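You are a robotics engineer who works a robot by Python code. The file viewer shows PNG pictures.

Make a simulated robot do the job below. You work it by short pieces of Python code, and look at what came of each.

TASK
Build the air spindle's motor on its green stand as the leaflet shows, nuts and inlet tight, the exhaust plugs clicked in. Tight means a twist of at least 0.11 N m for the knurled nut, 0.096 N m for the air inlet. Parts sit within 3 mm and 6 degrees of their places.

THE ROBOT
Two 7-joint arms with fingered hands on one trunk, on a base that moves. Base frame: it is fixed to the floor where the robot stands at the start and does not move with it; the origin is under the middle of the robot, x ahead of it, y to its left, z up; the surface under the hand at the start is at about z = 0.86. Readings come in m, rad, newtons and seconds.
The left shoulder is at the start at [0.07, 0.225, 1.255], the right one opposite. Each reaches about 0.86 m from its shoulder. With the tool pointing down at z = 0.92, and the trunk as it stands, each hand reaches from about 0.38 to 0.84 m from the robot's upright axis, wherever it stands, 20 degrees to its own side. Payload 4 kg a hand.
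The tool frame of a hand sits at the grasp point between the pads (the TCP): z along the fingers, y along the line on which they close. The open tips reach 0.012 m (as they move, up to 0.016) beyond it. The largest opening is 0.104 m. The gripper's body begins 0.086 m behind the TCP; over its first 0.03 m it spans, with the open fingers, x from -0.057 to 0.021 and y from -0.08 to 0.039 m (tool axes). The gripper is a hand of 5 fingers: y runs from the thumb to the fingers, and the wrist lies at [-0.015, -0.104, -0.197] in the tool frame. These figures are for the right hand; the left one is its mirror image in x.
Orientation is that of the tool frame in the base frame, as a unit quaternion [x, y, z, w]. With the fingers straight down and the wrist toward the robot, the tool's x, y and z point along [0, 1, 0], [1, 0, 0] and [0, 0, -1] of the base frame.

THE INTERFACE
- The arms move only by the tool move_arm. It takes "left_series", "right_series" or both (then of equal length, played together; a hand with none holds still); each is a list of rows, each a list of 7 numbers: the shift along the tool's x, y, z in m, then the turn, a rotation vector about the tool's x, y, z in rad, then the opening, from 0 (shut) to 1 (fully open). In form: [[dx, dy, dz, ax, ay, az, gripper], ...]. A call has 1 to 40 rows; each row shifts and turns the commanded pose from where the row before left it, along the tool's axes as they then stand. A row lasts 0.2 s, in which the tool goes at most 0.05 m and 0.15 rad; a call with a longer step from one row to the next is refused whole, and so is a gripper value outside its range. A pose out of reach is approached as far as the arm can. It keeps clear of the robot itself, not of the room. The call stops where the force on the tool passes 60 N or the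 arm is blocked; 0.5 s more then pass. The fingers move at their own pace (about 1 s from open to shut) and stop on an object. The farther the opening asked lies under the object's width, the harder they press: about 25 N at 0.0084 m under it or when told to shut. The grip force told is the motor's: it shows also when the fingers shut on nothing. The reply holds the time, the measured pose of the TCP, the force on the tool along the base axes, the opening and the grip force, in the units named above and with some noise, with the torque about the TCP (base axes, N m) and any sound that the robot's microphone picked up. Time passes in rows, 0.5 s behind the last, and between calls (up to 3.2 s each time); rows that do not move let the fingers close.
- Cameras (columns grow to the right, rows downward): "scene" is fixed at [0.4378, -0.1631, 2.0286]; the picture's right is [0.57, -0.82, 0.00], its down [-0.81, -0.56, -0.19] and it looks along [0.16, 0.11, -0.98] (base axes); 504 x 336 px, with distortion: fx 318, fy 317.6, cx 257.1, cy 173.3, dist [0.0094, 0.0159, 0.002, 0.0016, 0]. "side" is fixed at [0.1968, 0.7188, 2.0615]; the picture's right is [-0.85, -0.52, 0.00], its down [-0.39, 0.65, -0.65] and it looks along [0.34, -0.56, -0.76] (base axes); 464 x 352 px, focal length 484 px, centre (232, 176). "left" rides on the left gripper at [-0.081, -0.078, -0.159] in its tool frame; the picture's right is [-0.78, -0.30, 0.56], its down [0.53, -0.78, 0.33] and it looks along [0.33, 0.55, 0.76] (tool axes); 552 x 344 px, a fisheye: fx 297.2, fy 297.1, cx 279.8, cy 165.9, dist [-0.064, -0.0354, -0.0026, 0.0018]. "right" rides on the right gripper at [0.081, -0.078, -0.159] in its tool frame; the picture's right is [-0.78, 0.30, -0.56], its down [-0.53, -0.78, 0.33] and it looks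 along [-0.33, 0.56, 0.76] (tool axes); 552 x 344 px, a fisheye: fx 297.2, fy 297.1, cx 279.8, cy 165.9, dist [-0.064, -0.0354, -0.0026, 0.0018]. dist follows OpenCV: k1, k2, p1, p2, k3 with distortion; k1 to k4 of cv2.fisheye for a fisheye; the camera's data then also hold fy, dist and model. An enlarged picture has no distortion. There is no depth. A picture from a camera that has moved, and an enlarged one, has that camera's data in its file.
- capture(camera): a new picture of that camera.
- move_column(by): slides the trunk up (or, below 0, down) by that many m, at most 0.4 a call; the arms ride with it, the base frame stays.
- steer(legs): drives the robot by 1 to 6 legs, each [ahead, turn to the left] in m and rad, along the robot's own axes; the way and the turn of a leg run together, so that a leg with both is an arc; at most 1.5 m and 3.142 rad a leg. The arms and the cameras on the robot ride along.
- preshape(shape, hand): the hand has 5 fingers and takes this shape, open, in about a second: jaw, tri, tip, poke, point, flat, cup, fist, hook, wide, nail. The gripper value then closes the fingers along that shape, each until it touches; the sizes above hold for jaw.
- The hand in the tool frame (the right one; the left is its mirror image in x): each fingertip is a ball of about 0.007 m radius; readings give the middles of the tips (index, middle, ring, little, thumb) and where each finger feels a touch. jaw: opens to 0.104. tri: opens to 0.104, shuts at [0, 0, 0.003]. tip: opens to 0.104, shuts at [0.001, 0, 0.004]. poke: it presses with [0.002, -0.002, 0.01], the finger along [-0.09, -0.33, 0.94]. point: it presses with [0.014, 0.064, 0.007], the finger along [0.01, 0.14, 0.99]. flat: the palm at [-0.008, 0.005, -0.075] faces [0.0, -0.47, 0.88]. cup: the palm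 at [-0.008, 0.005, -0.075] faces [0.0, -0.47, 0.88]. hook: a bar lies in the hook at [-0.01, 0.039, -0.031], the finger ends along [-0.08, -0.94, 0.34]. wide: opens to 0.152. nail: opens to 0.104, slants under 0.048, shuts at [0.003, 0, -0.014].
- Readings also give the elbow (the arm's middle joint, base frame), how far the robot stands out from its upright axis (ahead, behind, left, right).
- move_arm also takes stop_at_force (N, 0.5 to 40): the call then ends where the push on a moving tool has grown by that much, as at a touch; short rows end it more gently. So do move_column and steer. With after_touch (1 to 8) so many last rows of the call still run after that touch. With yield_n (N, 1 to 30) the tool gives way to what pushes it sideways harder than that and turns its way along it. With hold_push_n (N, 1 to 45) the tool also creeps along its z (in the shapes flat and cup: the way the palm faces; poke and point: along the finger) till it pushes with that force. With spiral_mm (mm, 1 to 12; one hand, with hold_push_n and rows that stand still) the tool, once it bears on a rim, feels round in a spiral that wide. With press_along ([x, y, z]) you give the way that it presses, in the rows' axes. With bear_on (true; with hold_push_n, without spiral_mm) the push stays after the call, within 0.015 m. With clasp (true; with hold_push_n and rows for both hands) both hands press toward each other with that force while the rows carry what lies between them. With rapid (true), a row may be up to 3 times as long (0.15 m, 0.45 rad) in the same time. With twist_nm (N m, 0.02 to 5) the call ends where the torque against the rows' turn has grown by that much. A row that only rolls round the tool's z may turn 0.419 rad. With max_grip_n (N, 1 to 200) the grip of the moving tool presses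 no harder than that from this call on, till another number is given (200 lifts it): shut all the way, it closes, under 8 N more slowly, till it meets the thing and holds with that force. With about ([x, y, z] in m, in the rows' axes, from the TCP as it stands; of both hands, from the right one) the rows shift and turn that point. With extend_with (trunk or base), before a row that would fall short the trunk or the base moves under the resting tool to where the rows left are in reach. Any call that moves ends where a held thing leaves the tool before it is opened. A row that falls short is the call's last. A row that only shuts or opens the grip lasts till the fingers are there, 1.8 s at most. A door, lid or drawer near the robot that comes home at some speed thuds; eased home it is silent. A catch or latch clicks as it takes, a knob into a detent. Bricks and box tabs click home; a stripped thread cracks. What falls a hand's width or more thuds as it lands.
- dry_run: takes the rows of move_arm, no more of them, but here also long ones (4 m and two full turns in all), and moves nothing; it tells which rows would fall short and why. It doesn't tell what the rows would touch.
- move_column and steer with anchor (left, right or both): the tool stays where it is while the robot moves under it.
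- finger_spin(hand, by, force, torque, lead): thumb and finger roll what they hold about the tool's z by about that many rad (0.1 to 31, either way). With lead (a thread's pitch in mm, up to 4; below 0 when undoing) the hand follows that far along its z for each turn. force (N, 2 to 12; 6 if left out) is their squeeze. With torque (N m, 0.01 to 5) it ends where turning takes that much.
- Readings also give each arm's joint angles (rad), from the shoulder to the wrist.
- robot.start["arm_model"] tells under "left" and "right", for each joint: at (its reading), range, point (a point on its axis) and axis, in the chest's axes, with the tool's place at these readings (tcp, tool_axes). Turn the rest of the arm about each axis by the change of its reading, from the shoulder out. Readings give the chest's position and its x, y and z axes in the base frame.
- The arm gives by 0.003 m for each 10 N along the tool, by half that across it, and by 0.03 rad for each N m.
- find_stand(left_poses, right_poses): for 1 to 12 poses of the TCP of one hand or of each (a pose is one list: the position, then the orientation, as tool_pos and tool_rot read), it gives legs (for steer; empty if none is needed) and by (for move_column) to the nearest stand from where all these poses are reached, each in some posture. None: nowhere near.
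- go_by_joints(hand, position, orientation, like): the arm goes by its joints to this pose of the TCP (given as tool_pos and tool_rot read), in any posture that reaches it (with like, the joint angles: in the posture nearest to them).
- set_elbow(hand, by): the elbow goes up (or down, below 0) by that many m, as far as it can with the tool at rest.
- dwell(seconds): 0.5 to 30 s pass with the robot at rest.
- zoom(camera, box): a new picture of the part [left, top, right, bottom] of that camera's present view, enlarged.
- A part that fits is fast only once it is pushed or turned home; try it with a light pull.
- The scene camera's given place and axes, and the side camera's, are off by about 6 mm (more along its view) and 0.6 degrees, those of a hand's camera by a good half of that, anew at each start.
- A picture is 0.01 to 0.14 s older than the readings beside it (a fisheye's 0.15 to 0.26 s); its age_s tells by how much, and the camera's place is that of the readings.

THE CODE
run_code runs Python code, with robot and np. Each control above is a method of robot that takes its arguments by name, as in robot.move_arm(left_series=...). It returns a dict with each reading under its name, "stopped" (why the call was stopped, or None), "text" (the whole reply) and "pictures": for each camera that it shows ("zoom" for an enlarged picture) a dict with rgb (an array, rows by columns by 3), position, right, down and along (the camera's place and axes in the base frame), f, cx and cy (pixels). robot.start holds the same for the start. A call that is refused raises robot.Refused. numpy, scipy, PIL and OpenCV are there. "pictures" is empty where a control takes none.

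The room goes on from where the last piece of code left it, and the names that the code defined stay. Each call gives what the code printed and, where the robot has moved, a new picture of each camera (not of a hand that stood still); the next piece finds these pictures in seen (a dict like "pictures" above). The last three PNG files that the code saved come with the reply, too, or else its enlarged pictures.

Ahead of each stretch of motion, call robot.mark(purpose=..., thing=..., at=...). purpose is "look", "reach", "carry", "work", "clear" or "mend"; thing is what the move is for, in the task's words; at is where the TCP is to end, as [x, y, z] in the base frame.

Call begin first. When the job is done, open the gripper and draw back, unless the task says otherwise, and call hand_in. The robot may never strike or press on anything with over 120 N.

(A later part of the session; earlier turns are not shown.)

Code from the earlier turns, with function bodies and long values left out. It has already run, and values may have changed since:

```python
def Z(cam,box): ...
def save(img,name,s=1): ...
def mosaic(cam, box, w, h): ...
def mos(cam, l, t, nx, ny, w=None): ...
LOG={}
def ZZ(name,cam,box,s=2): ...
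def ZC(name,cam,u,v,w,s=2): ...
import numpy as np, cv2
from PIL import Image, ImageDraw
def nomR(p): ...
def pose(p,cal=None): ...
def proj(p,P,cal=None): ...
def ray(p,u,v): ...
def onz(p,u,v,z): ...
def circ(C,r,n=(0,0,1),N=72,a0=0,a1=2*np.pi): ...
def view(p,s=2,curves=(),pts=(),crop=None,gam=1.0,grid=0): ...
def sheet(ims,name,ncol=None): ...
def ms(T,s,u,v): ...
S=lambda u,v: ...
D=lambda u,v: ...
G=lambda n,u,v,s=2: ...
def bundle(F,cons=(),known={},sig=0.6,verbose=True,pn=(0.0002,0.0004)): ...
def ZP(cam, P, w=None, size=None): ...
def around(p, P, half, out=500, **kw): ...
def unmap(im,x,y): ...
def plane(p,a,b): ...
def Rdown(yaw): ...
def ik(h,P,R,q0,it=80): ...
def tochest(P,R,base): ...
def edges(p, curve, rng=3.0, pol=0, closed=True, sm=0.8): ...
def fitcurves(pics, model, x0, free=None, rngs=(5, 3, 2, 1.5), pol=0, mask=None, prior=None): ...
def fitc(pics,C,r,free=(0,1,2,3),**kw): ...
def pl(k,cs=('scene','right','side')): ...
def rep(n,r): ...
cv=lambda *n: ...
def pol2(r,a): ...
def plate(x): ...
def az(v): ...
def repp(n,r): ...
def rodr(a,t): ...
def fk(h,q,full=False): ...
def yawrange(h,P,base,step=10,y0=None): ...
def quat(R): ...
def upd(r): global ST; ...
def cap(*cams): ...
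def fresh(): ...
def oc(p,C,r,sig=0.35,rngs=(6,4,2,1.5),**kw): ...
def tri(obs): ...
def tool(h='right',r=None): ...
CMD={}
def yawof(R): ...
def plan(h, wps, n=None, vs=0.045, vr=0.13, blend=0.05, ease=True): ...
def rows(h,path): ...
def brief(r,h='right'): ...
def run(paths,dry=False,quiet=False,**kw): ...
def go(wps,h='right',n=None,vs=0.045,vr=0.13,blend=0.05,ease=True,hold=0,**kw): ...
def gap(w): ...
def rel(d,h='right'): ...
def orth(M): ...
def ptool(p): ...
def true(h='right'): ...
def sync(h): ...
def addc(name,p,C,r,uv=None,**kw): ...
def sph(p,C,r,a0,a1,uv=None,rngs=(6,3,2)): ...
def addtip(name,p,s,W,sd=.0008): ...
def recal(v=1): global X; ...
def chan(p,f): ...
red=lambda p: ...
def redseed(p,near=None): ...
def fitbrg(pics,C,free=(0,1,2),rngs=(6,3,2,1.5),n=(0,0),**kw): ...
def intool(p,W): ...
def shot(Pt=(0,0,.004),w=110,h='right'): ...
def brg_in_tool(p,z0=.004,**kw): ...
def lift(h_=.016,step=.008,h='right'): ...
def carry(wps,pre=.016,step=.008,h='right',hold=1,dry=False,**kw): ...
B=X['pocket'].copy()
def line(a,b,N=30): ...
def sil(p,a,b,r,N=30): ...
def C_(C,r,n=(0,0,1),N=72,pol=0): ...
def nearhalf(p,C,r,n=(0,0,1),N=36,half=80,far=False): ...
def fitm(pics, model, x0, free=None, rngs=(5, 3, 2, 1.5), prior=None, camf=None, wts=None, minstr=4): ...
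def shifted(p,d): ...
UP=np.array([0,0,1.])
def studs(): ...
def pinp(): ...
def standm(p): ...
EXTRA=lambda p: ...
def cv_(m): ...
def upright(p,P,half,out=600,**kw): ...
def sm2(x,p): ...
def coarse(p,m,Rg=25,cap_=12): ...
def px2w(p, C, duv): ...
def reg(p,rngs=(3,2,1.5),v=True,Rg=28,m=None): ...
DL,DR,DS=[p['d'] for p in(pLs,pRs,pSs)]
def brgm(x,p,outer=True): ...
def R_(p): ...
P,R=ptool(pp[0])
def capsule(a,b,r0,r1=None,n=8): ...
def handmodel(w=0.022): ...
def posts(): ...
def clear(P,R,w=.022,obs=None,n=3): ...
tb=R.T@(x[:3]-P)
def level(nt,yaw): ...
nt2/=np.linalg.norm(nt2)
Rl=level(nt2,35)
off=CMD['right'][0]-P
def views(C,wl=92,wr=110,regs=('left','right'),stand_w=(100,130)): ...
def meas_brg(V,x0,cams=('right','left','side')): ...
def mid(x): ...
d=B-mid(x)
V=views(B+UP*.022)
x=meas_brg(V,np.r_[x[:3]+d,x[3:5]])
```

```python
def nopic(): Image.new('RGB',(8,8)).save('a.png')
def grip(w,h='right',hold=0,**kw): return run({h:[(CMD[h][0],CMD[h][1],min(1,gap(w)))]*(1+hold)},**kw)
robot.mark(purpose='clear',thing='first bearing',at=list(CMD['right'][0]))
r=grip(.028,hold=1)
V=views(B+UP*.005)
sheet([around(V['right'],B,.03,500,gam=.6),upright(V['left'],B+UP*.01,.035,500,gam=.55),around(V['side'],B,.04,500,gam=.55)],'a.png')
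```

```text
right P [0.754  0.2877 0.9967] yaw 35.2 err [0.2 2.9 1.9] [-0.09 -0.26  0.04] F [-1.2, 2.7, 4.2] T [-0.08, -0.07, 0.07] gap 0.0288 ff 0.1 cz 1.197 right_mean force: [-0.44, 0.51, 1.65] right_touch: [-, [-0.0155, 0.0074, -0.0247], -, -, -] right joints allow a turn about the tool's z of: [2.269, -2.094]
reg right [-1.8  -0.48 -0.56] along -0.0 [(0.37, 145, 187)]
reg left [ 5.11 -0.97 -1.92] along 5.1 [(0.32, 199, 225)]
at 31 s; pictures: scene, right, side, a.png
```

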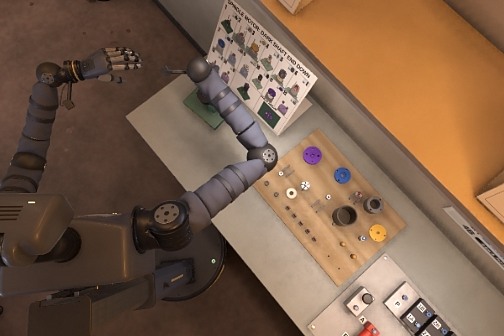

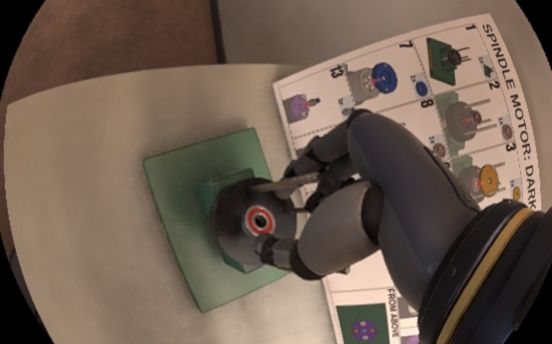

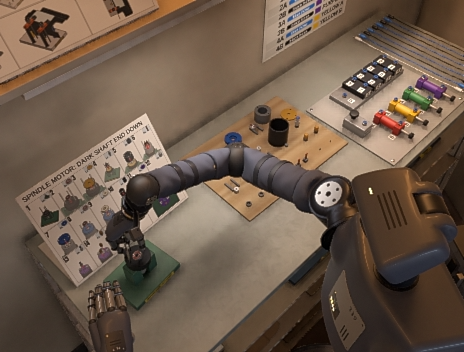

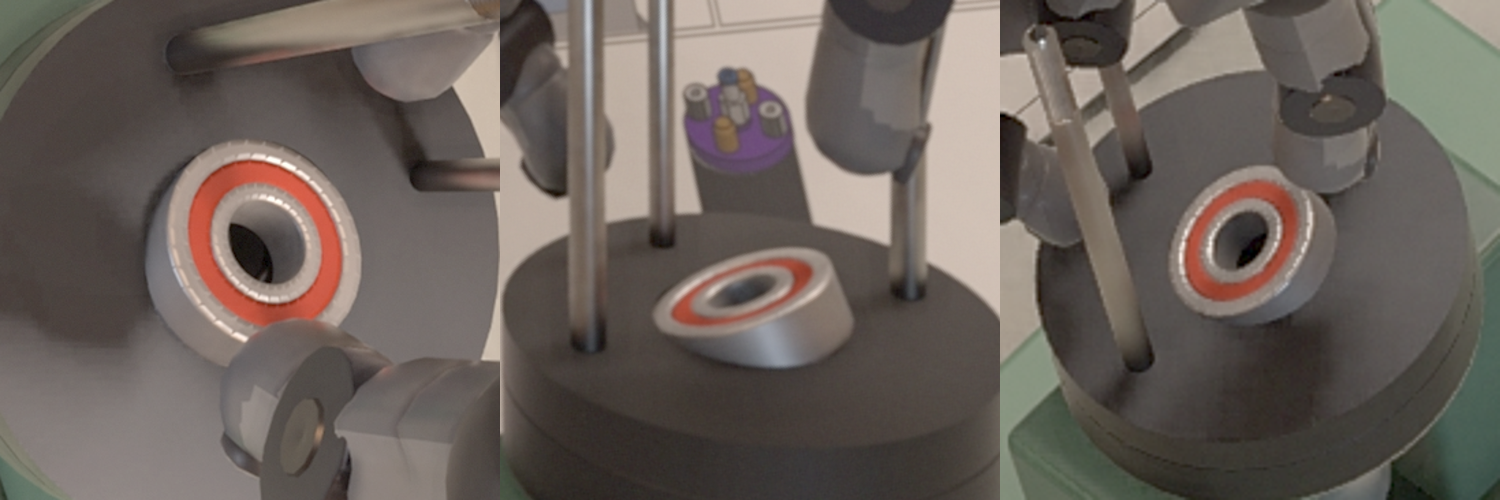

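```python
def fit_tilted(V,C,n0):
    x0=np.r_[C,n0]; pp=list(V.values()); obs=[]
    for p in pp:
        t,_=pose(p); obs.append((p,*redseed(p,(*proj(p,np.array(C)),.016*p['f']/np.linalg.norm(C-t)))))
    x0[:3],e=tri(obs)
    x,q=fitm([R_(p) for p in pp],brgm,x0,rngs=(12,8,5,3,2,1.5)); n=np.r_[x[3:5],1];n/=np.linalg.norm(n)
    print(q,'top',(x[:3]-B)*1e3,'mid',(mid(x)-B)*1e3,'tilt %.1f toward az %.0f'%(np.degrees(np.arccos(n[2])),np.degrees(az(n)))); return x
xb=fit_tilted(V,B+UP*.005,(.18,.22))
print('side reg',reg(ZP('side',B+UP*.03)),DS)
hi=-np.r_[xb[3:5],0]; hi/=np.linalg.norm(hi)
PT=np.array([.014,.064,.007]); Rp=Rdown(15); tp=xb[:3]+hi*.0095; Ppre=np.r_[(tp-Rp@PT)[:2],1.088]
robot.mark(purpose='mend',thing='first bearing',at=list(Ppre))
r=go([(rel([0,0,.093]),None),(Ppre,Rp)],vs=.025,blend=.008,stop_at_force=8) if False else go([(rel([0,0,.095]),None),(Ppre,Rp)],vs=.025,blend=.006)
r=upd(robot.preshape(shape='point',hand='right')); print(r['right_fingertips'],r['right_finger_gap'])
fresh(); P,R=true(); pL=shifted(ZP('left',P+R@[0,.03,-.02],w=170),DL)
upright(pL,P+R@[0,.03,-.015],.085,700,gam=.55,pts=[P+R@np.array(t) for t in r['right_fingertips']]).save('a.png')
```

```text
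[(0.34, 119, 140), (0.43, 104, 131), (0.19, 144, 144)] top [0.7985 0.8094 3.9444] mid [-0.3396 -0.2154  0.2492] tilt 22.5 toward az 42
reg side [-0.75  0.51  1.14] along -1.5 [(0.23, 182, 217)]
side reg [-0.0008  0.0005  0.0011] [-0.0007  0.0004  0.0011]
right P [0.6846 0.2487 1.0871] yaw 15.0 err [ 0.1  1.2 -0.9] [ 0.07  0.09 -0.05] F [0.1, -0.4, 0.5] T [-0.03, -0.03, 0.03] gap 0.0288 ff 0.1 cz 1.1964 right joints allow a turn about the tool's z of: [1.92, -4.014]
[[0.0139, 0.0638, -0.0014], [-0.01, -0.0085, -0.0555], [-0.0252, -0.0108, -0.0568], [-0.0382, -0.0107, -0.0608], [0.0183, 0.0322, -0.0265]] 0.0
at 35 s; pictures: scene, right, side, a.png
```

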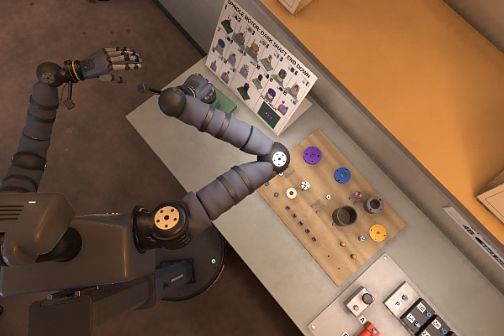

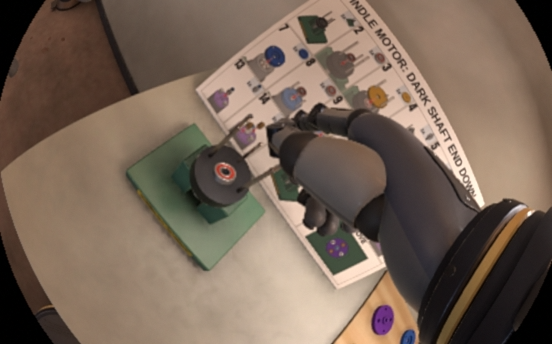

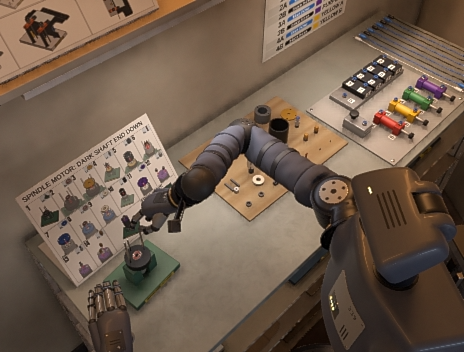

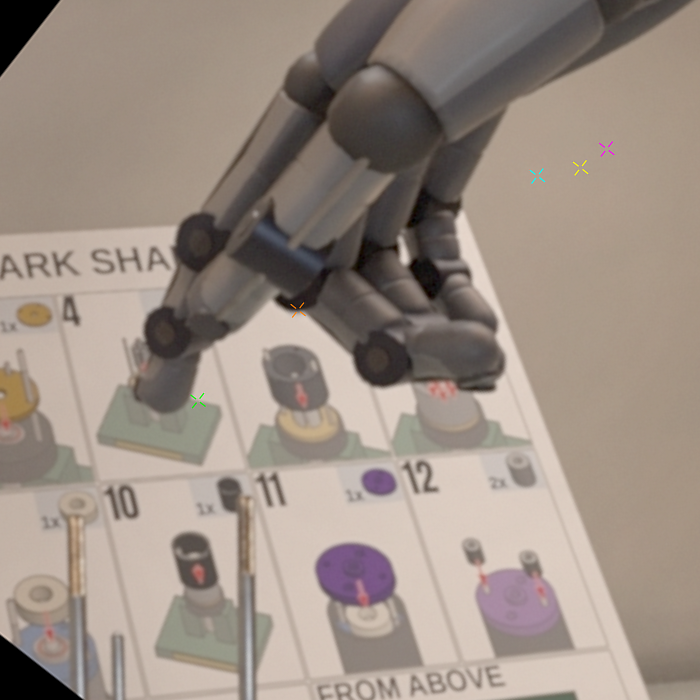

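```python
r=upd(robot.dwell(seconds=0.5)); print(r['right_fingertips'])
fresh(); P,R=true(); ps=ZP('left',B+[0,0,.035],w=100); DL=reg(ps); ps=ZP('right',B+[0,0,.035],w=120); DR=reg(ps); P=P+DR
pL=shifted(ZP('left',P+R@[0,.03,-.02],w=170),DL); pS=shifted(ZP('side',P+R@[0,.03,-.02]),DS); pR=shifted(ZP('right',P+R@[.014,.055,-.01],w=120),DR)
tips=[P+R@np.array(t) for t in r['right_fingertips']]
sheet([upright(pL,P+R@[0,.03,-.015],.075,600,gam=.55,pts=tips),around(pS,P+R@[0,.03,-.015],.075,600,gam=.55,pts=tips),view(pR,1.08,gam=.6,pts=tips)],'a.png')
print((P-CMD['right'][0])*1e3)
```

```text
[[0.0142, 0.0623, -0.0006], [-0.0099, -0.0069, -0.0568], [-0.0249, -0.0105, -0.0612], [-0.0374, -0.0103, -0.0671], [0.0178, 0.0305, -0.0279]]
reg left [ 5.49 -1.37 -2.07] along 5.6 [(0.32, 242, 271)]
reg right [-0.12 -0.89 -1.11] along 0.9 [(0.26, 247, 279)]
[ 0.6998  0.2447 -2.1951]
at 35 s; pictures: scene, right, side, a.png
```

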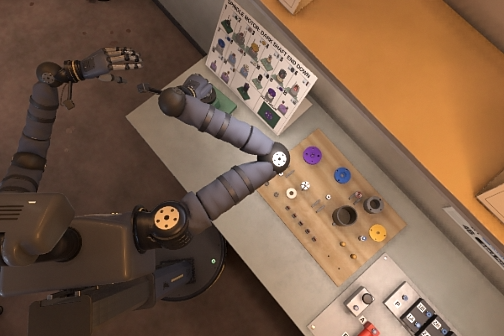

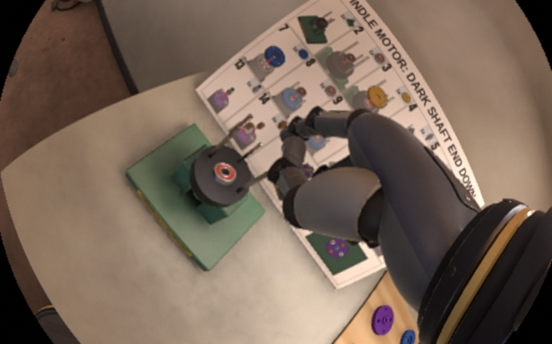

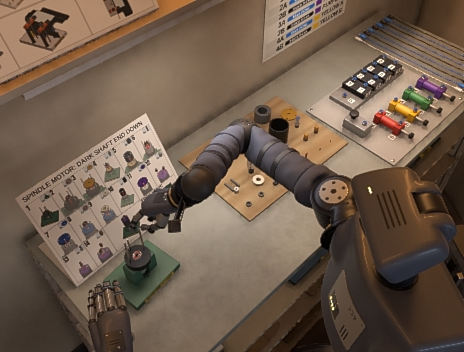

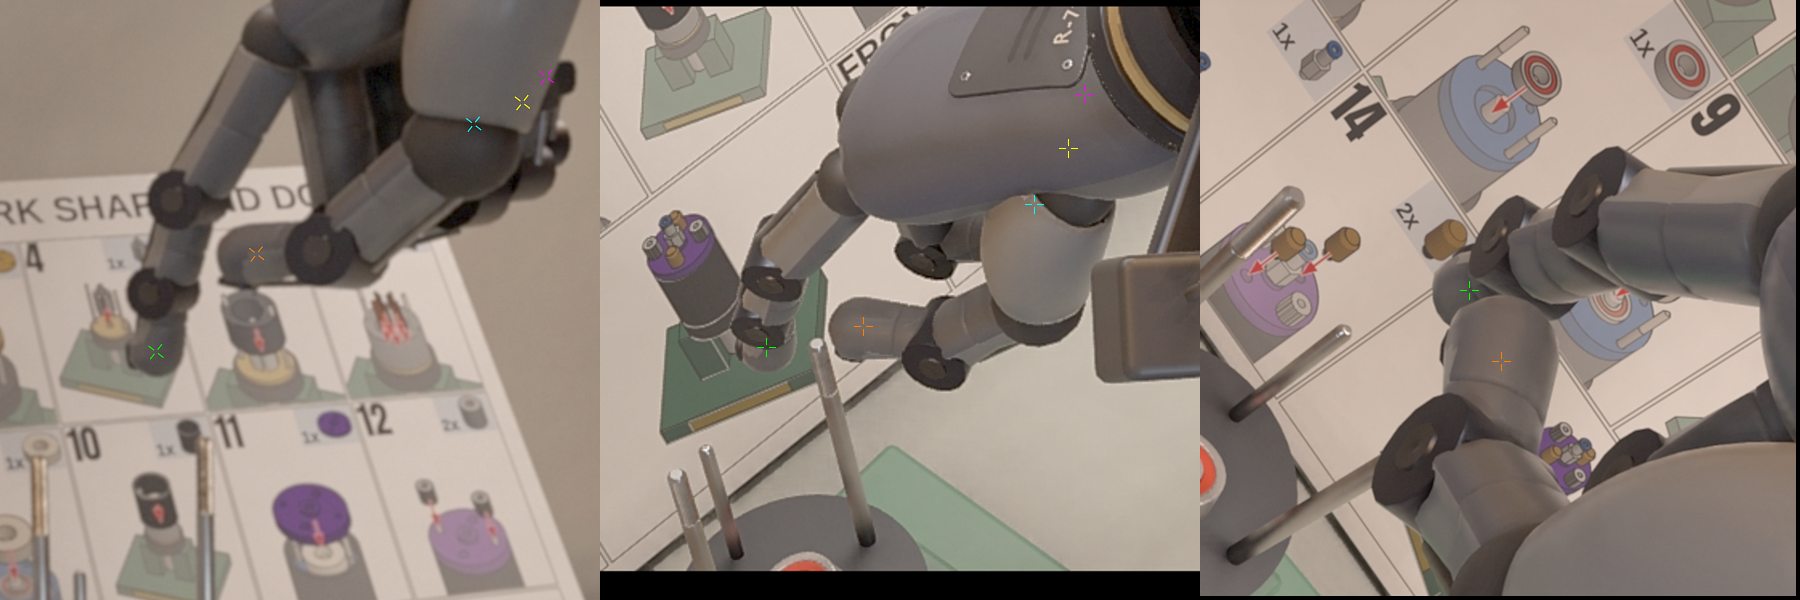

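```python
TIPC=np.array([.0142,.0623,-.0006]); off=CMD['right'][0]-P
c=B+hi*.0118
def tipto(c,z,Rr=None): Rr=CMD['right'][1] if Rr is None else Rr; return np.r_[c[:2],B[2]+z]-Rr@TIPC+off
robot.mark(purpose='mend',thing='first bearing',at=list(tipto(c,.007)))
r=go([(tipto(c,.10),None),(tipto(c,.024),None)],vs=.025,blend=.01)
r=go([(tipto(c,.003),None)],vs=.003,ease=False,stop_at_force=12)
def look3(C,half=.03,out=500,**kw):
    V=views(C,**kw); sheet([around(V['right'],C,half,out,gam=.6),upright(V['left'],C,half*1.1,out,gam=.55),around(V['side'],C,half*1.3,out,gam=.55)],'a.png'); return V
V=look3(B+UP*.006)
```

```text
right P [0.6836 0.247  0.9905] yaw 15.0 err [ 0.6  1.8 -0. ] [-0.09  0.07 -0.05] F [-0.2, -0.8, -0.4] T [-0.01, 0.01, 0.0] gap 0.0959 ff 0.0 cz 1.1965 right joints allow a turn about the tool's z of: [1.571, -4.189]
right P [0.6842 0.2467 0.9744] yaw 15.1 err [1.2 1.5 4.9] [ 0.86 -0.95  0.11] F [-0.3, 0.8, 7.8] T [0.19, -0.45, 0.07] gap 0.0 ff 0.1 cz 1.1975 right_touch: [[0.0139, 0.0647, 0.0013], -, -, -, -] right joints allow a turn about the tool's z of: [1.571, -4.189]
reg right [ 0.35 -0.16 -0.29] along 0.5 [(0.23, 192, 207)]
reg left [ 4.42 -0.48 -2.22] along 4.4 [(0.3, 208, 246)]
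at 39 s; pictures: scene, right, side, a.png
```

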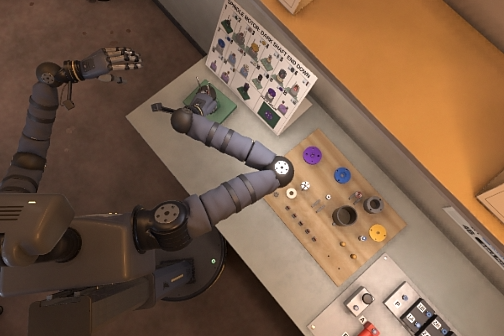

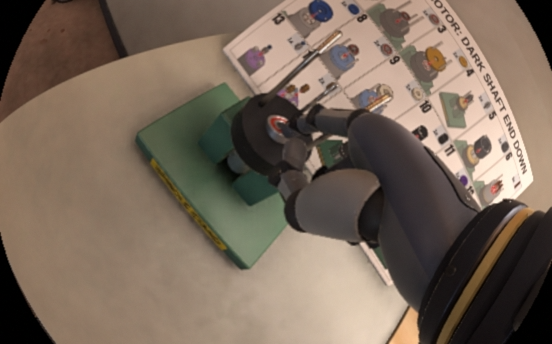

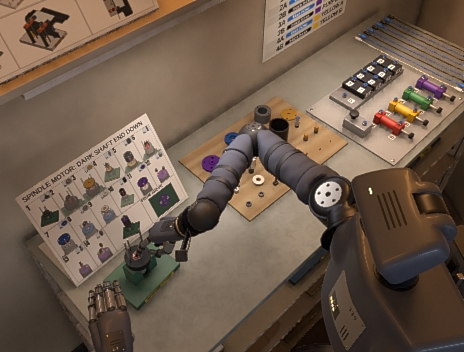

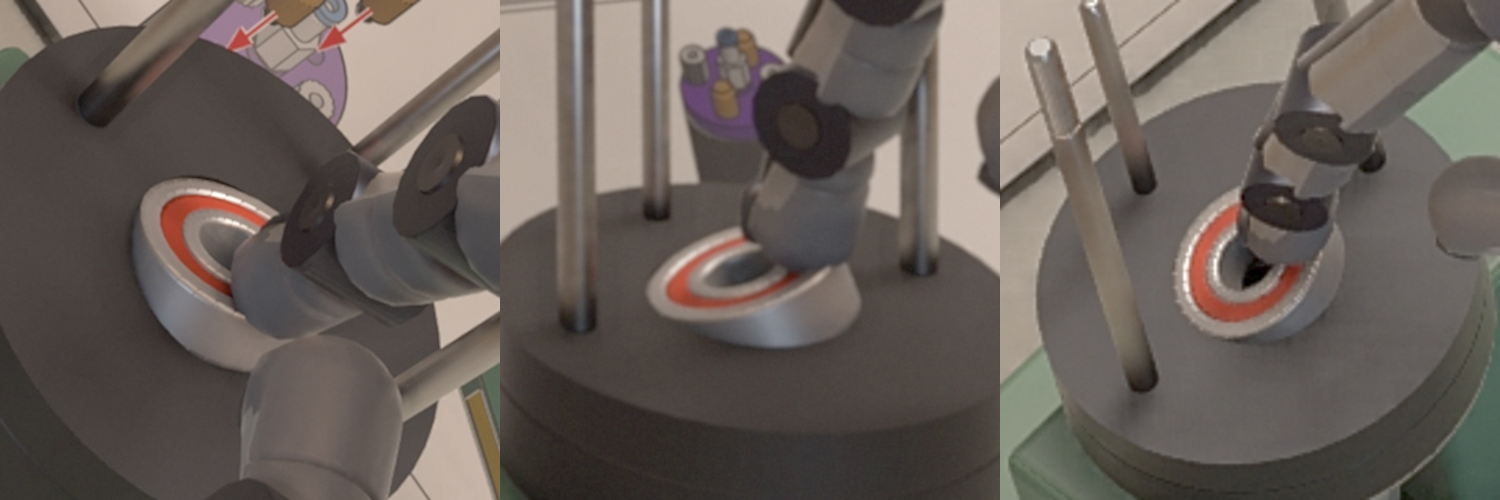

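```python
r=go([(rel(hi*.004),None)],n=3,hold=1,ease=False)
V=look3(B+UP*.006)
xb=fit_tilted(V,xb[:3],xb[3:5]); print(r['right_fingertips'][0])
```

```text
right P [0.6806 0.2438 0.9769] yaw 15.1 err [0.6 1.3 7.4] [ 0.99 -1.34  0.11] F [1.8, 2.0, 10.3] T [0.27, -0.64, 0.07] gap 0.0 ff 0.0 cz 1.1975 right_touch: [[0.0137, 0.0656, 0.004], -, -, -, -] right joints allow a turn about the tool's z of: [1.571, -4.363]
reg right [ 1.04  1.65 -2.4 ] along 2.2 [(0.2, 207, 225)]
reg left [ 4.86  0.08 -2.62] along 4.6 [(0.33, 220, 245)]
[(0.27, 55, 70), (0.46, 76, 102), (0.68, 15, 29)] top [0.702  0.6755 3.9141] mid [-0.197  -0.3456  0.1525] tilt 19.9 toward az 49
[0.0132, 0.0652, -0.0003]
at 40 s; pictures: scene, side, a.png
```

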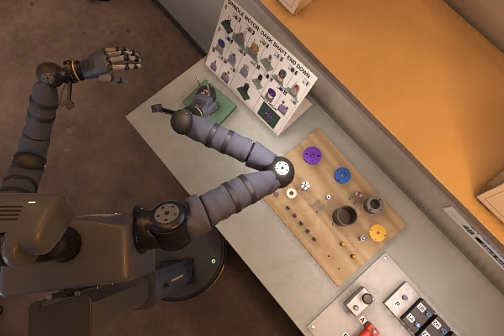

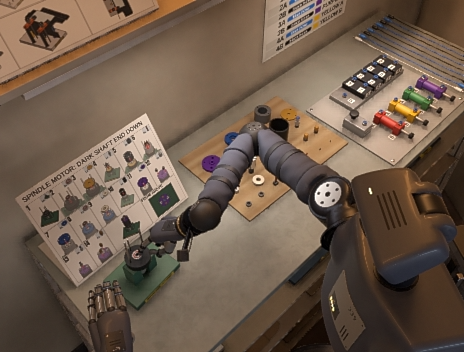

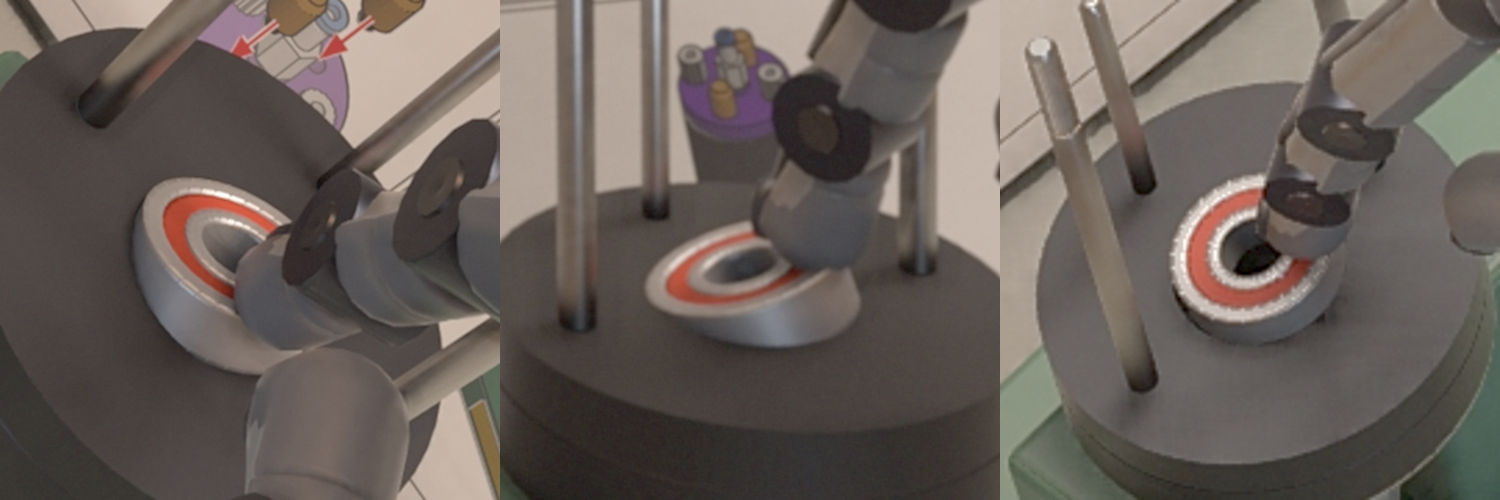

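```python
r=upd(robot.dwell(seconds=0.5)); brief(r)
V=look3(B+UP*.006)
xb=fit_tilted(V,xb[:3],xb[3:5]*.5); print(r['right_fingertips'][0])
```

```text
right P [0.6829 0.2433 0.9754] yaw 15.1 err [2.9 0.8 5.9] [ 1.01 -1.5   0.11] F [3.0, 2.0, 10.1] T [0.31, -0.61, 0.06] gap 0.0961 ff 0.0 cz 1.1975 right_mean force: [2.84, 2.34, 10.25] right_touch: [[0.0127, 0.0666, 0.0047], -, -, -, -]
reg right [ 0.39  0.61 -0.6 ] along 0.6 [(0.18, 189, 202)]
reg left [ 4.27 -0.13 -2.03] along 4.0 [(0.34, 200, 230)]
[(0.38, 73, 85), (0.47, 71, 109), (0.16, 119, 126)] top [-0.7579 -0.9407  7.8166] mid [-0.8316 -0.9726  3.8174] tilt 1.2 toward az 23
[0.0132, 0.0643, -0.001]
at 41 s; pictures: scene, right, side, a.png
```

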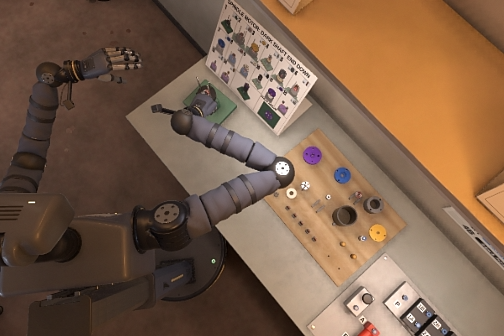

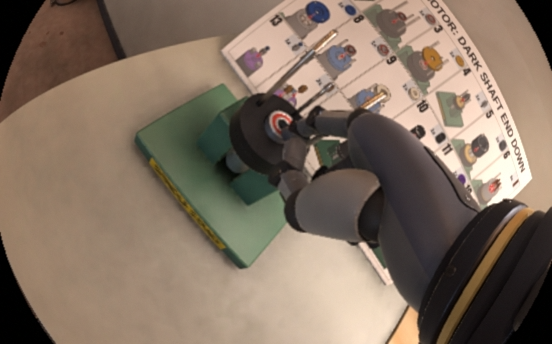

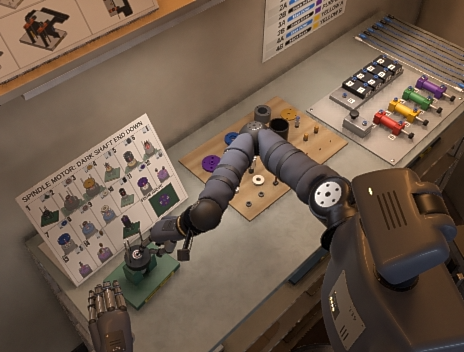

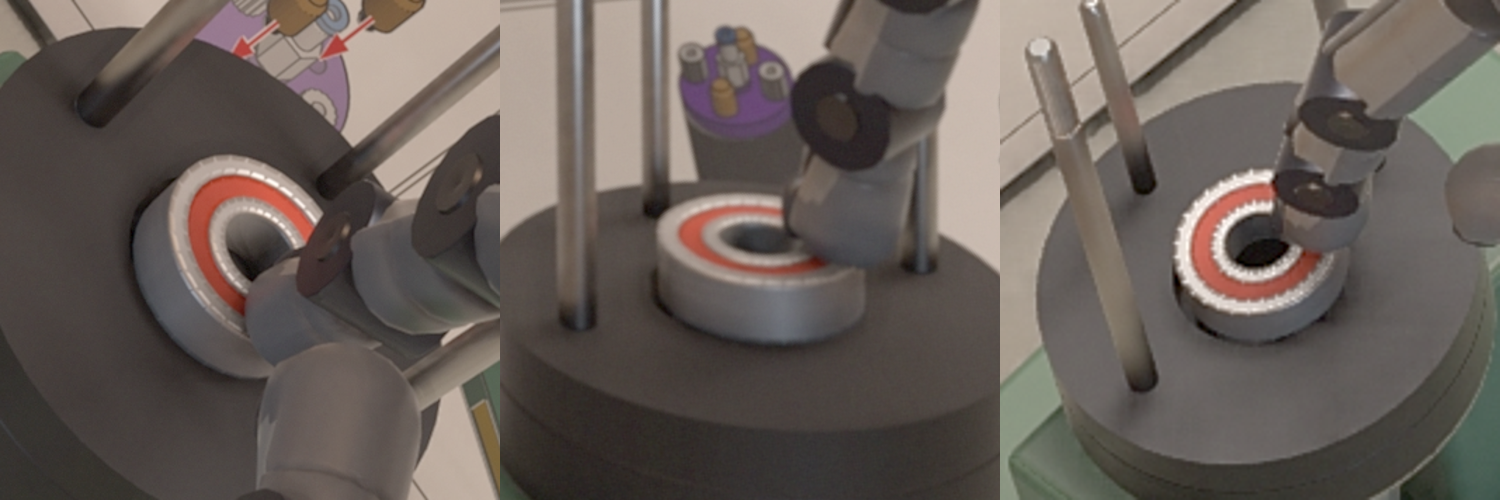

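```python
d=B-mid(xb); d[2]=0; d/=np.linalg.norm(d)
r=go([(rel(d*.004),None)],n=6,hold=3,ease=False)
V=look3(B+UP*.006)
xb=fit_tilted(V,xb[:3],xb[3:5]*.5); print(r['right_fingertips'][0])
```

```text
right P [0.6843 0.2468 0.9769] yaw 14.6 err [1.7 1.2 7.4] [ 0.95 -1.59 -0.37] F [3.8, -0.3, 10.2] T [0.33, -0.68, -0.07] gap 0.0961 ff 0.2 cz 1.1975 right_mean force: [2.14, -0.23, 11.81] right_touch: [[0.0104, 0.0651, 0.0047], -, -, -, -] right joints allow a turn about the tool's z of: [1.571, -4.189]
reg right [-0.48  0.09 -1.22] along 0.4 [(0.29, 179, 204)]
reg left [ 4.04 -0.59 -1.92] along 4.1 [(0.36, 190, 229)]
[(0.31, 65, 84), (0.5, 79, 112), (0.14, 120, 126)] top [-0.4896 -0.6027  7.1205] mid [-0.7383 -0.8356  3.135 ] tilt 4.9 toward az 43
[0.0125, 0.0607, 0.0003]
at 43 s; pictures: scene, side, a.png
```

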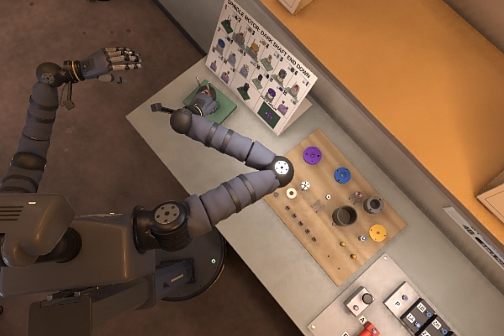

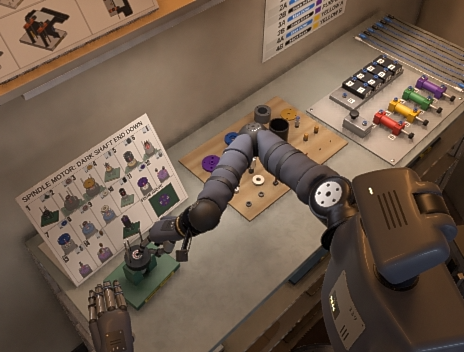

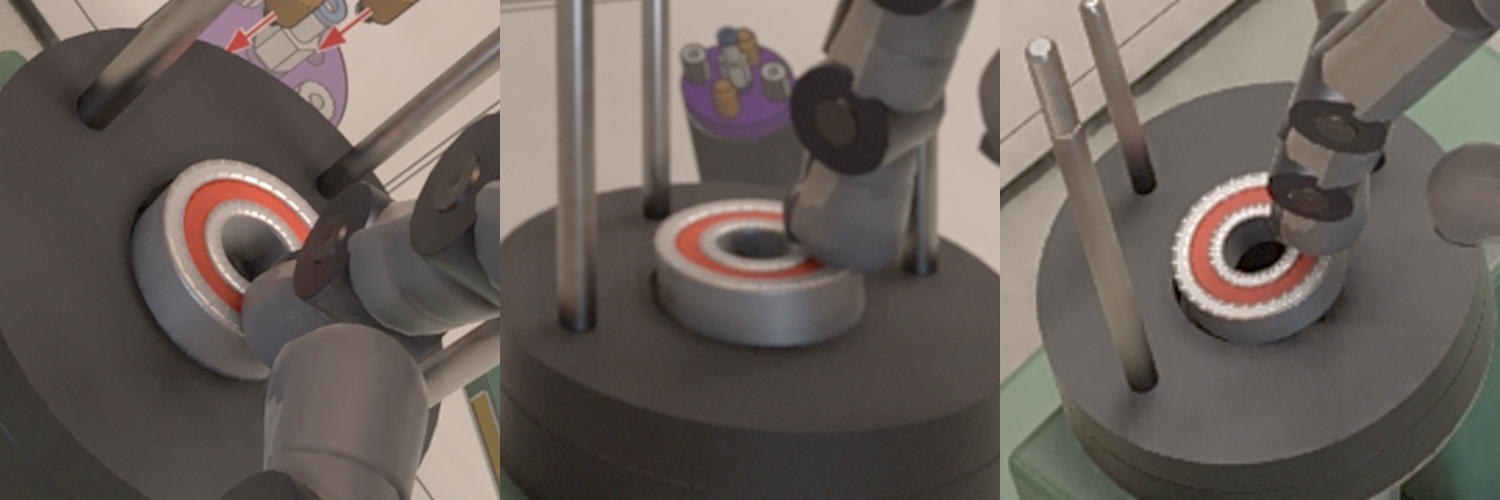

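```python
P,R=ptool(V['right'])
print('touch',(P+R@np.array(r['right_touch'][0])-B)*1e3,'tip',(P+R@np.array(r['right_fingertips'][0])-B)*1e3)
print(r['right_touch'])
nb=np.r_[xb[3:5],1];nb/=np.linalg.norm(nb)
sheet([around(V['right'],B+UP*.004,.02,700,gam=.45),upright(V['left'],B+UP*.006,.02,700,gam=.45,pts=[P+R@np.array(r['right_touch'][0])])],'a.png')
```

```text
touch [-4.0306 -9.9567  7.988 ] tip [-8.9447 -9.1058 12.2609]
[[0.0104, 0.0651, 0.0047], None, None, None, None]
at 43 s; pictures: a.png
```

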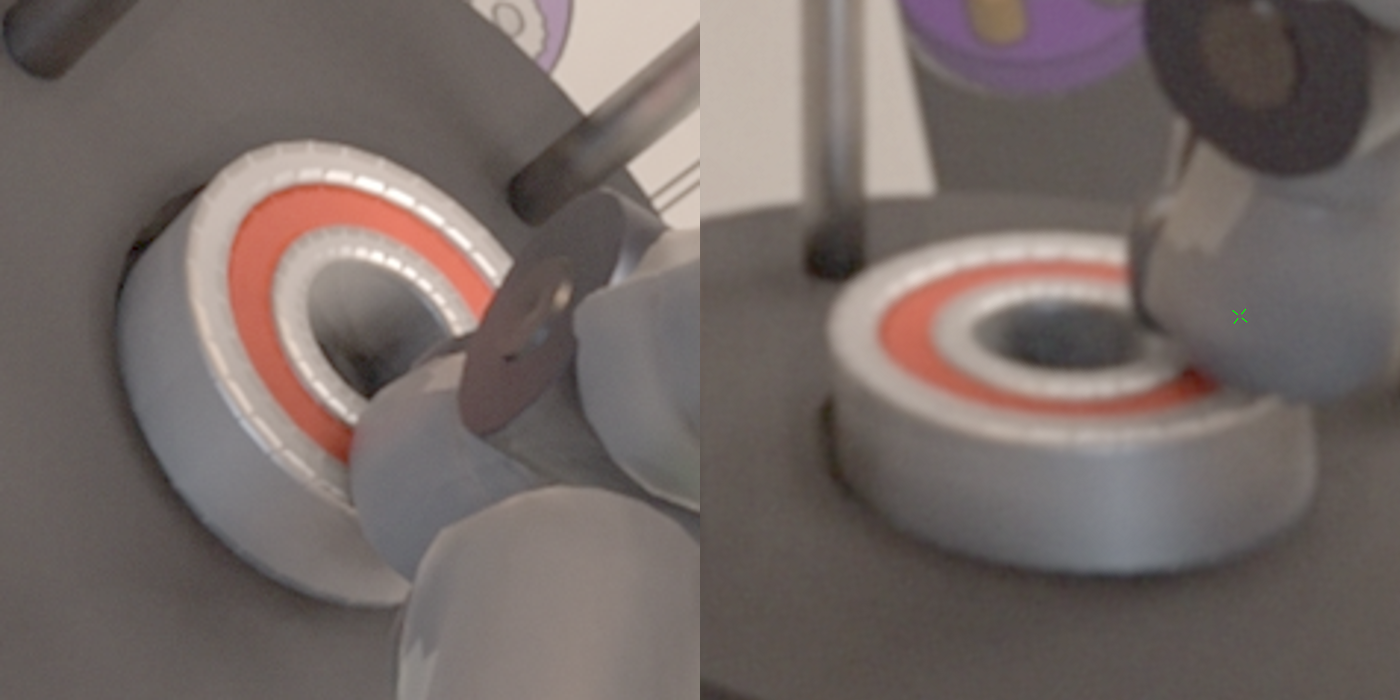

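```python
r=go([(rel([.0027,.0013,0]),None)],n=4,hold=4,ease=False)
V=look3(B+UP*.006)
xb=fit_tilted(V,xb[:3],xb[3:5]); print(r['right_fingertips'][0])
```

```text
right P [0.6861 0.2489 0.9755] yaw 14.9 err [0.8 2.  6. ] [ 0.83 -1.36 -0.05] F [0.5, 0.5, 10.7] T [0.3, -0.6, 0.06] gap 0.0961 ff 0.0 cz 1.1975 right_mean force: [1.9, 0.35, 11.05] right_touch: [[0.0131, 0.0611, 0.0041], -, -, -, -] right joints allow a turn about the tool's z of: [1.571, -4.189]
reg right [-0.34  0.02  0.37] along -0.5 [(0.23, 180, 209)]
reg left [ 4.37 -0.81 -2.03] along 4.5 [(0.32, 198, 243)]
[(0.61, 46, 71), (0.27, 68, 93), (0.23, 114, 117)] top [0.5866 0.6906 4.0156] mid [-0.2681 -0.2408  0.2206] tilt 18.4 toward az 47
[0.0138, 0.0623, 0.0009]
at 45 s; pictures: scene, side, a.png
```

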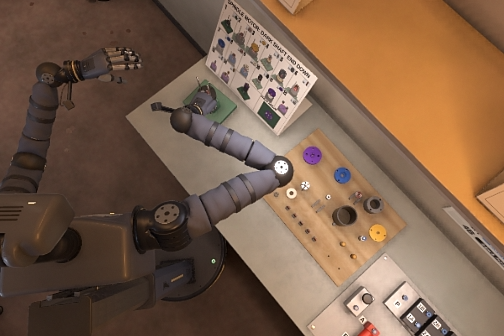

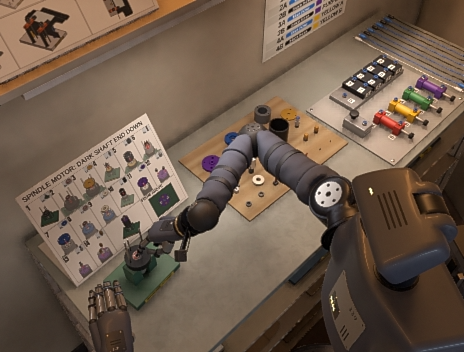

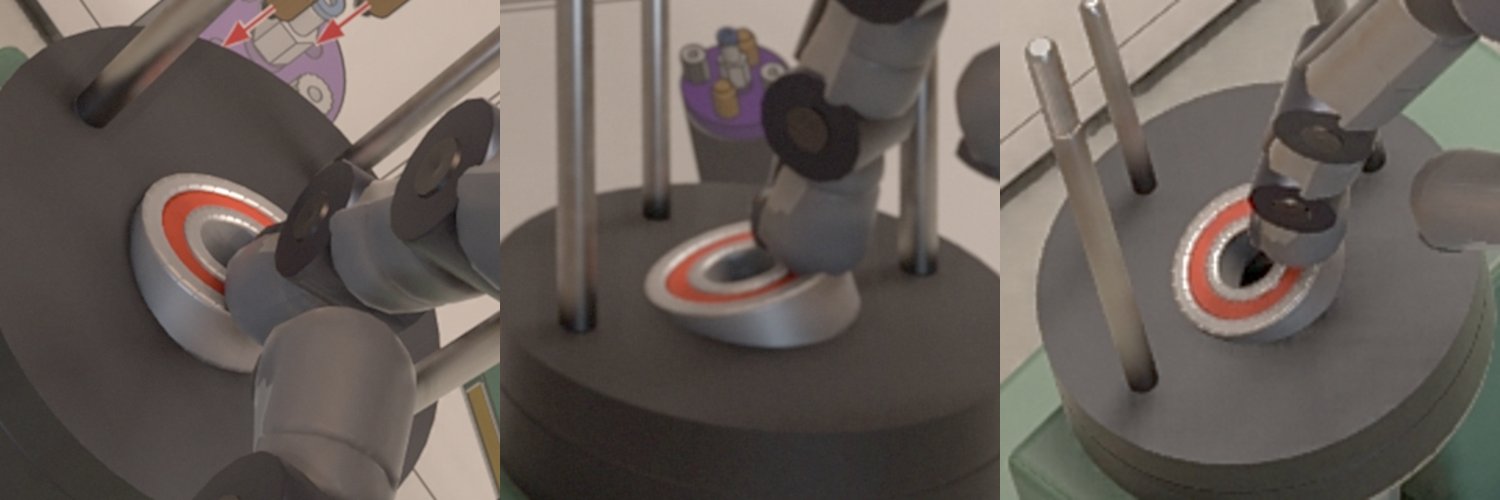

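```python
hi=-pol2(1,np.radians(46))
c=B+hi*.0178
r=go([(rel([0,0,.012]),None),(tipto(c,.022),None),(tipto(c,.0075),None)],vs=.006,blend=.002,hold=2)
V=look3(B+UP*.006)
xb=fit_tilted(V,xb[:3],xb[3:5]); P,R=ptool(V['right']); print((P+R@np.array(r['right_fingertips'][0])-B)*1e3)
```

```text
right P [0.6782 0.2412 0.9757] yaw 15.0 err [-1.2  0.9  1.7] [-0.02  0.16 -0.05] F [-0.6, 0.0, 0.9] T [0.06, -0.04, 0.02] gap 0.0 ff 0.1 cz 1.1964 right_mean force: [-0.43, -0.55, 0.83] right_touch: [[0.0191, 0.0675, 0.0051], -, -, -, -] right joints allow a turn about the tool's z of: [1.571, -4.363]
reg right [-1.09 -0.94 -0.46] along -0.5 [(0.23, 180, 200)]
reg left [ 4.05 -0.28 -2.23] along 4.0 [(0.31, 222, 243)]
[(0.25, 85, 108), (0.45, 103, 139), (0.16, 144, 144)] top [0.5526 0.8544 3.9631] mid [-0.3716 -0.2236  0.2236] tilt 20.8 toward az 49
[-13.485  -13.5103   7.9299]
at 47 s; pictures: scene, right, side, a.png
```

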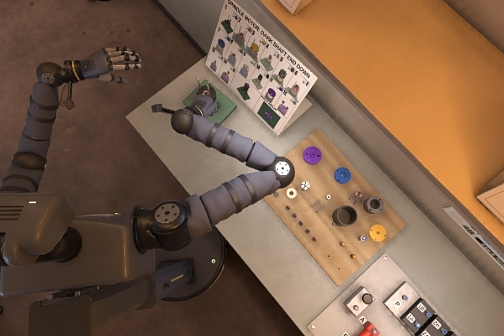

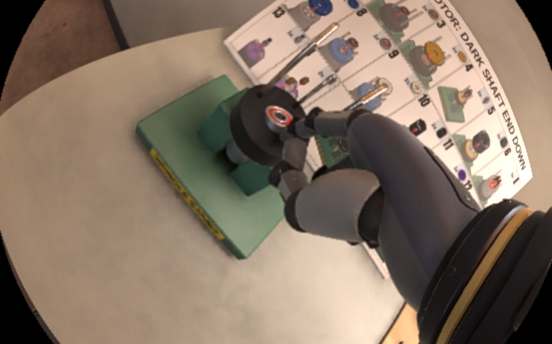

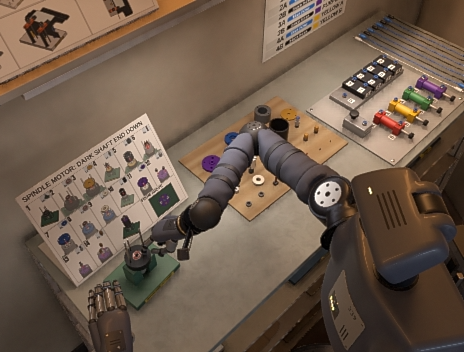

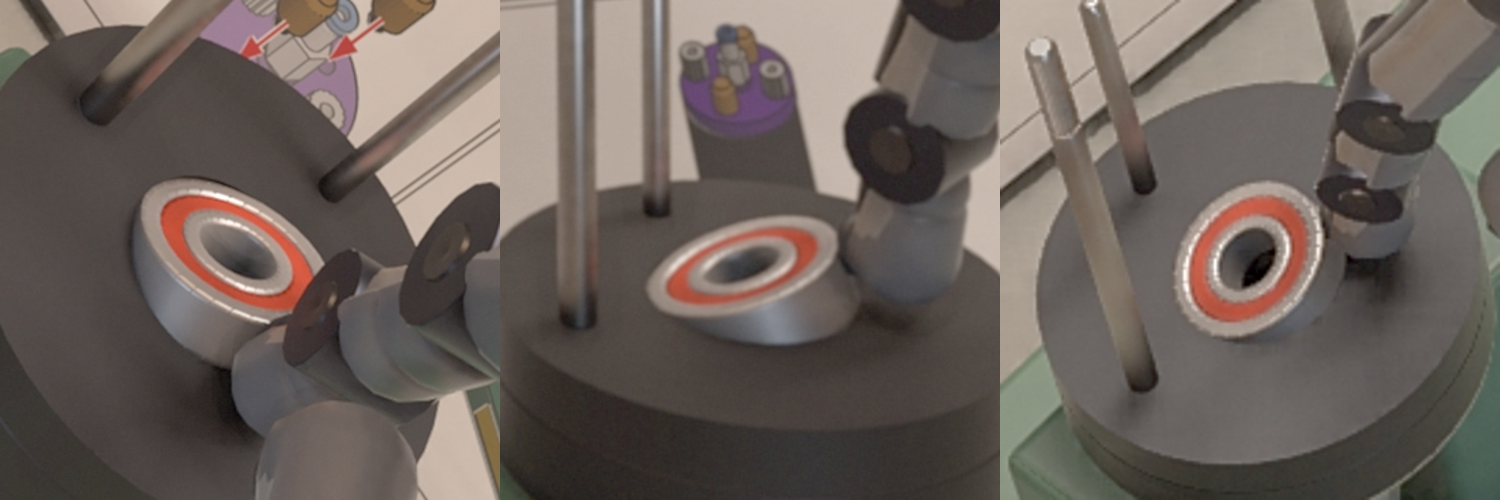

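```python
r=go([(rel(-hi*.005+[0,0,-.003]),None)],n=4,hold=3,ease=False)
V=look3(B+UP*.006)
xb=fit_tilted(V,xb[:3],xb[3:5]); P,R=ptool(V['right']); print((P+R@np.array(r['right_fingertips'][0])-B)*1e3)
```

```text
right P [0.6791 0.2431 0.9751] yaw 14.8 err [-3.8 -0.8  4.1] [ 0.02 -0.16 -0.21] F [-7.2, -5.0, 3.8] T [0.1, -0.19, -0.06] gap 0.0961 ff 0.1 cz 1.1964 right_mean force: [-5.47, -3.86, 4.04] right_touch: [[0.0173, 0.0644, 0.0074], -, -, -, -] right joints allow a turn about the tool's z of: [1.571, -4.189]
reg right [-0.79 -0.44 -0.89] along -0.0 [(0.27, 174, 199)]
reg left [ 4.76 -0.96 -1.71] along 4.7 [(0.31, 215, 236)]
[(0.32, 82, 109), (0.51, 102, 139), (0.13, 144, 144)] top [0.7225 0.7496 3.7329] mid [-0.2418 -0.3722  0.0165] tilt 21.7 toward az 49
[-13.6285 -13.2625   6.3053]
at 49 s; pictures: scene, right, side, a.png
```

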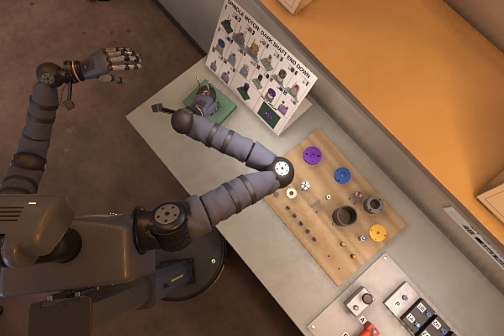

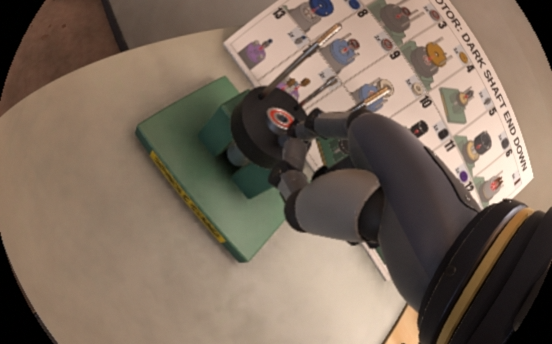

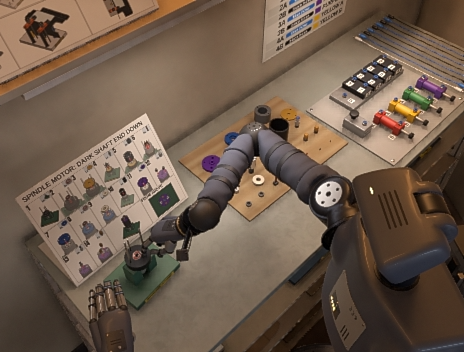

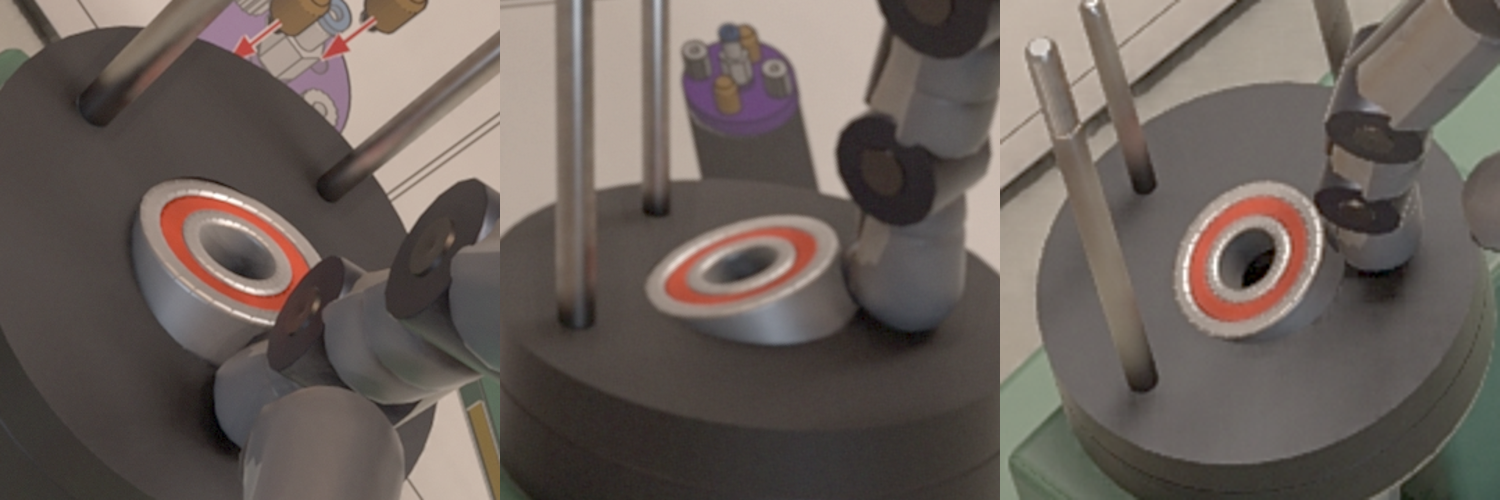

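```python
hi=-pol2(1,np.radians(49)); tg=np.cross(UP,hi)
Rp2=Rdown(15)@rodr(np.array([1.,0,0]),np.radians(-12)); print(Rp2@[0,0,1])
c=B+hi*.0125
r=go([(rel(hi*.005+[0,0,.004]),None),(tipto(B+hi*.018,.022,Rp),Rp),(tipto(c,.021,Rp2),Rp2),(tipto(c+hi*.002,.0085,Rp2),Rp2)],vs=.005,vr=.06,blend=.002,hold=2)
V=look3(B+UP*.006)
xb=fit_tilted(V,xb[:3],xb[3:5]); P,R=ptool(V['right']); print((P+R@np.array(r['right_fingertips'][0])-B)*1e3)
```

```text
[ 0.2008  0.0538 -0.9781]
right P [0.6827 0.2428 0.9674] yaw 14.9 err [-1.   0.3  5.3] [ 0.66 -0.85  0.01] F [-3.5, -2.2, 7.9] T [0.28, -0.59, -0.07] gap 0.0 ff 0.0 cz 1.1961 right_mean force: [-3.36, -1.88, 7.96] right_touch: [[0.015, 0.068, 0.004], -, -, -, -] right joints allow a turn about the tool's z of: [1.222, -4.538]
reg right [ 0.17 -0.92 -0.34] along 0.3 [(0.2, 197, 223)]
reg left [ 4.73 -0.97 -1.63] along 4.7 [(0.32, 229, 252)]
[(0.45, 9, 15), (0.38, 28, 35), (0.32, 127, 141)] top [-3.9365  3.2331 13.707 ] mid [-6.0727  1.4031 10.8632] tilt 44.7 toward az 41
[ -9.237  -10.6206  16.6759]
at 52 s; pictures: scene, right, side, a.png
```

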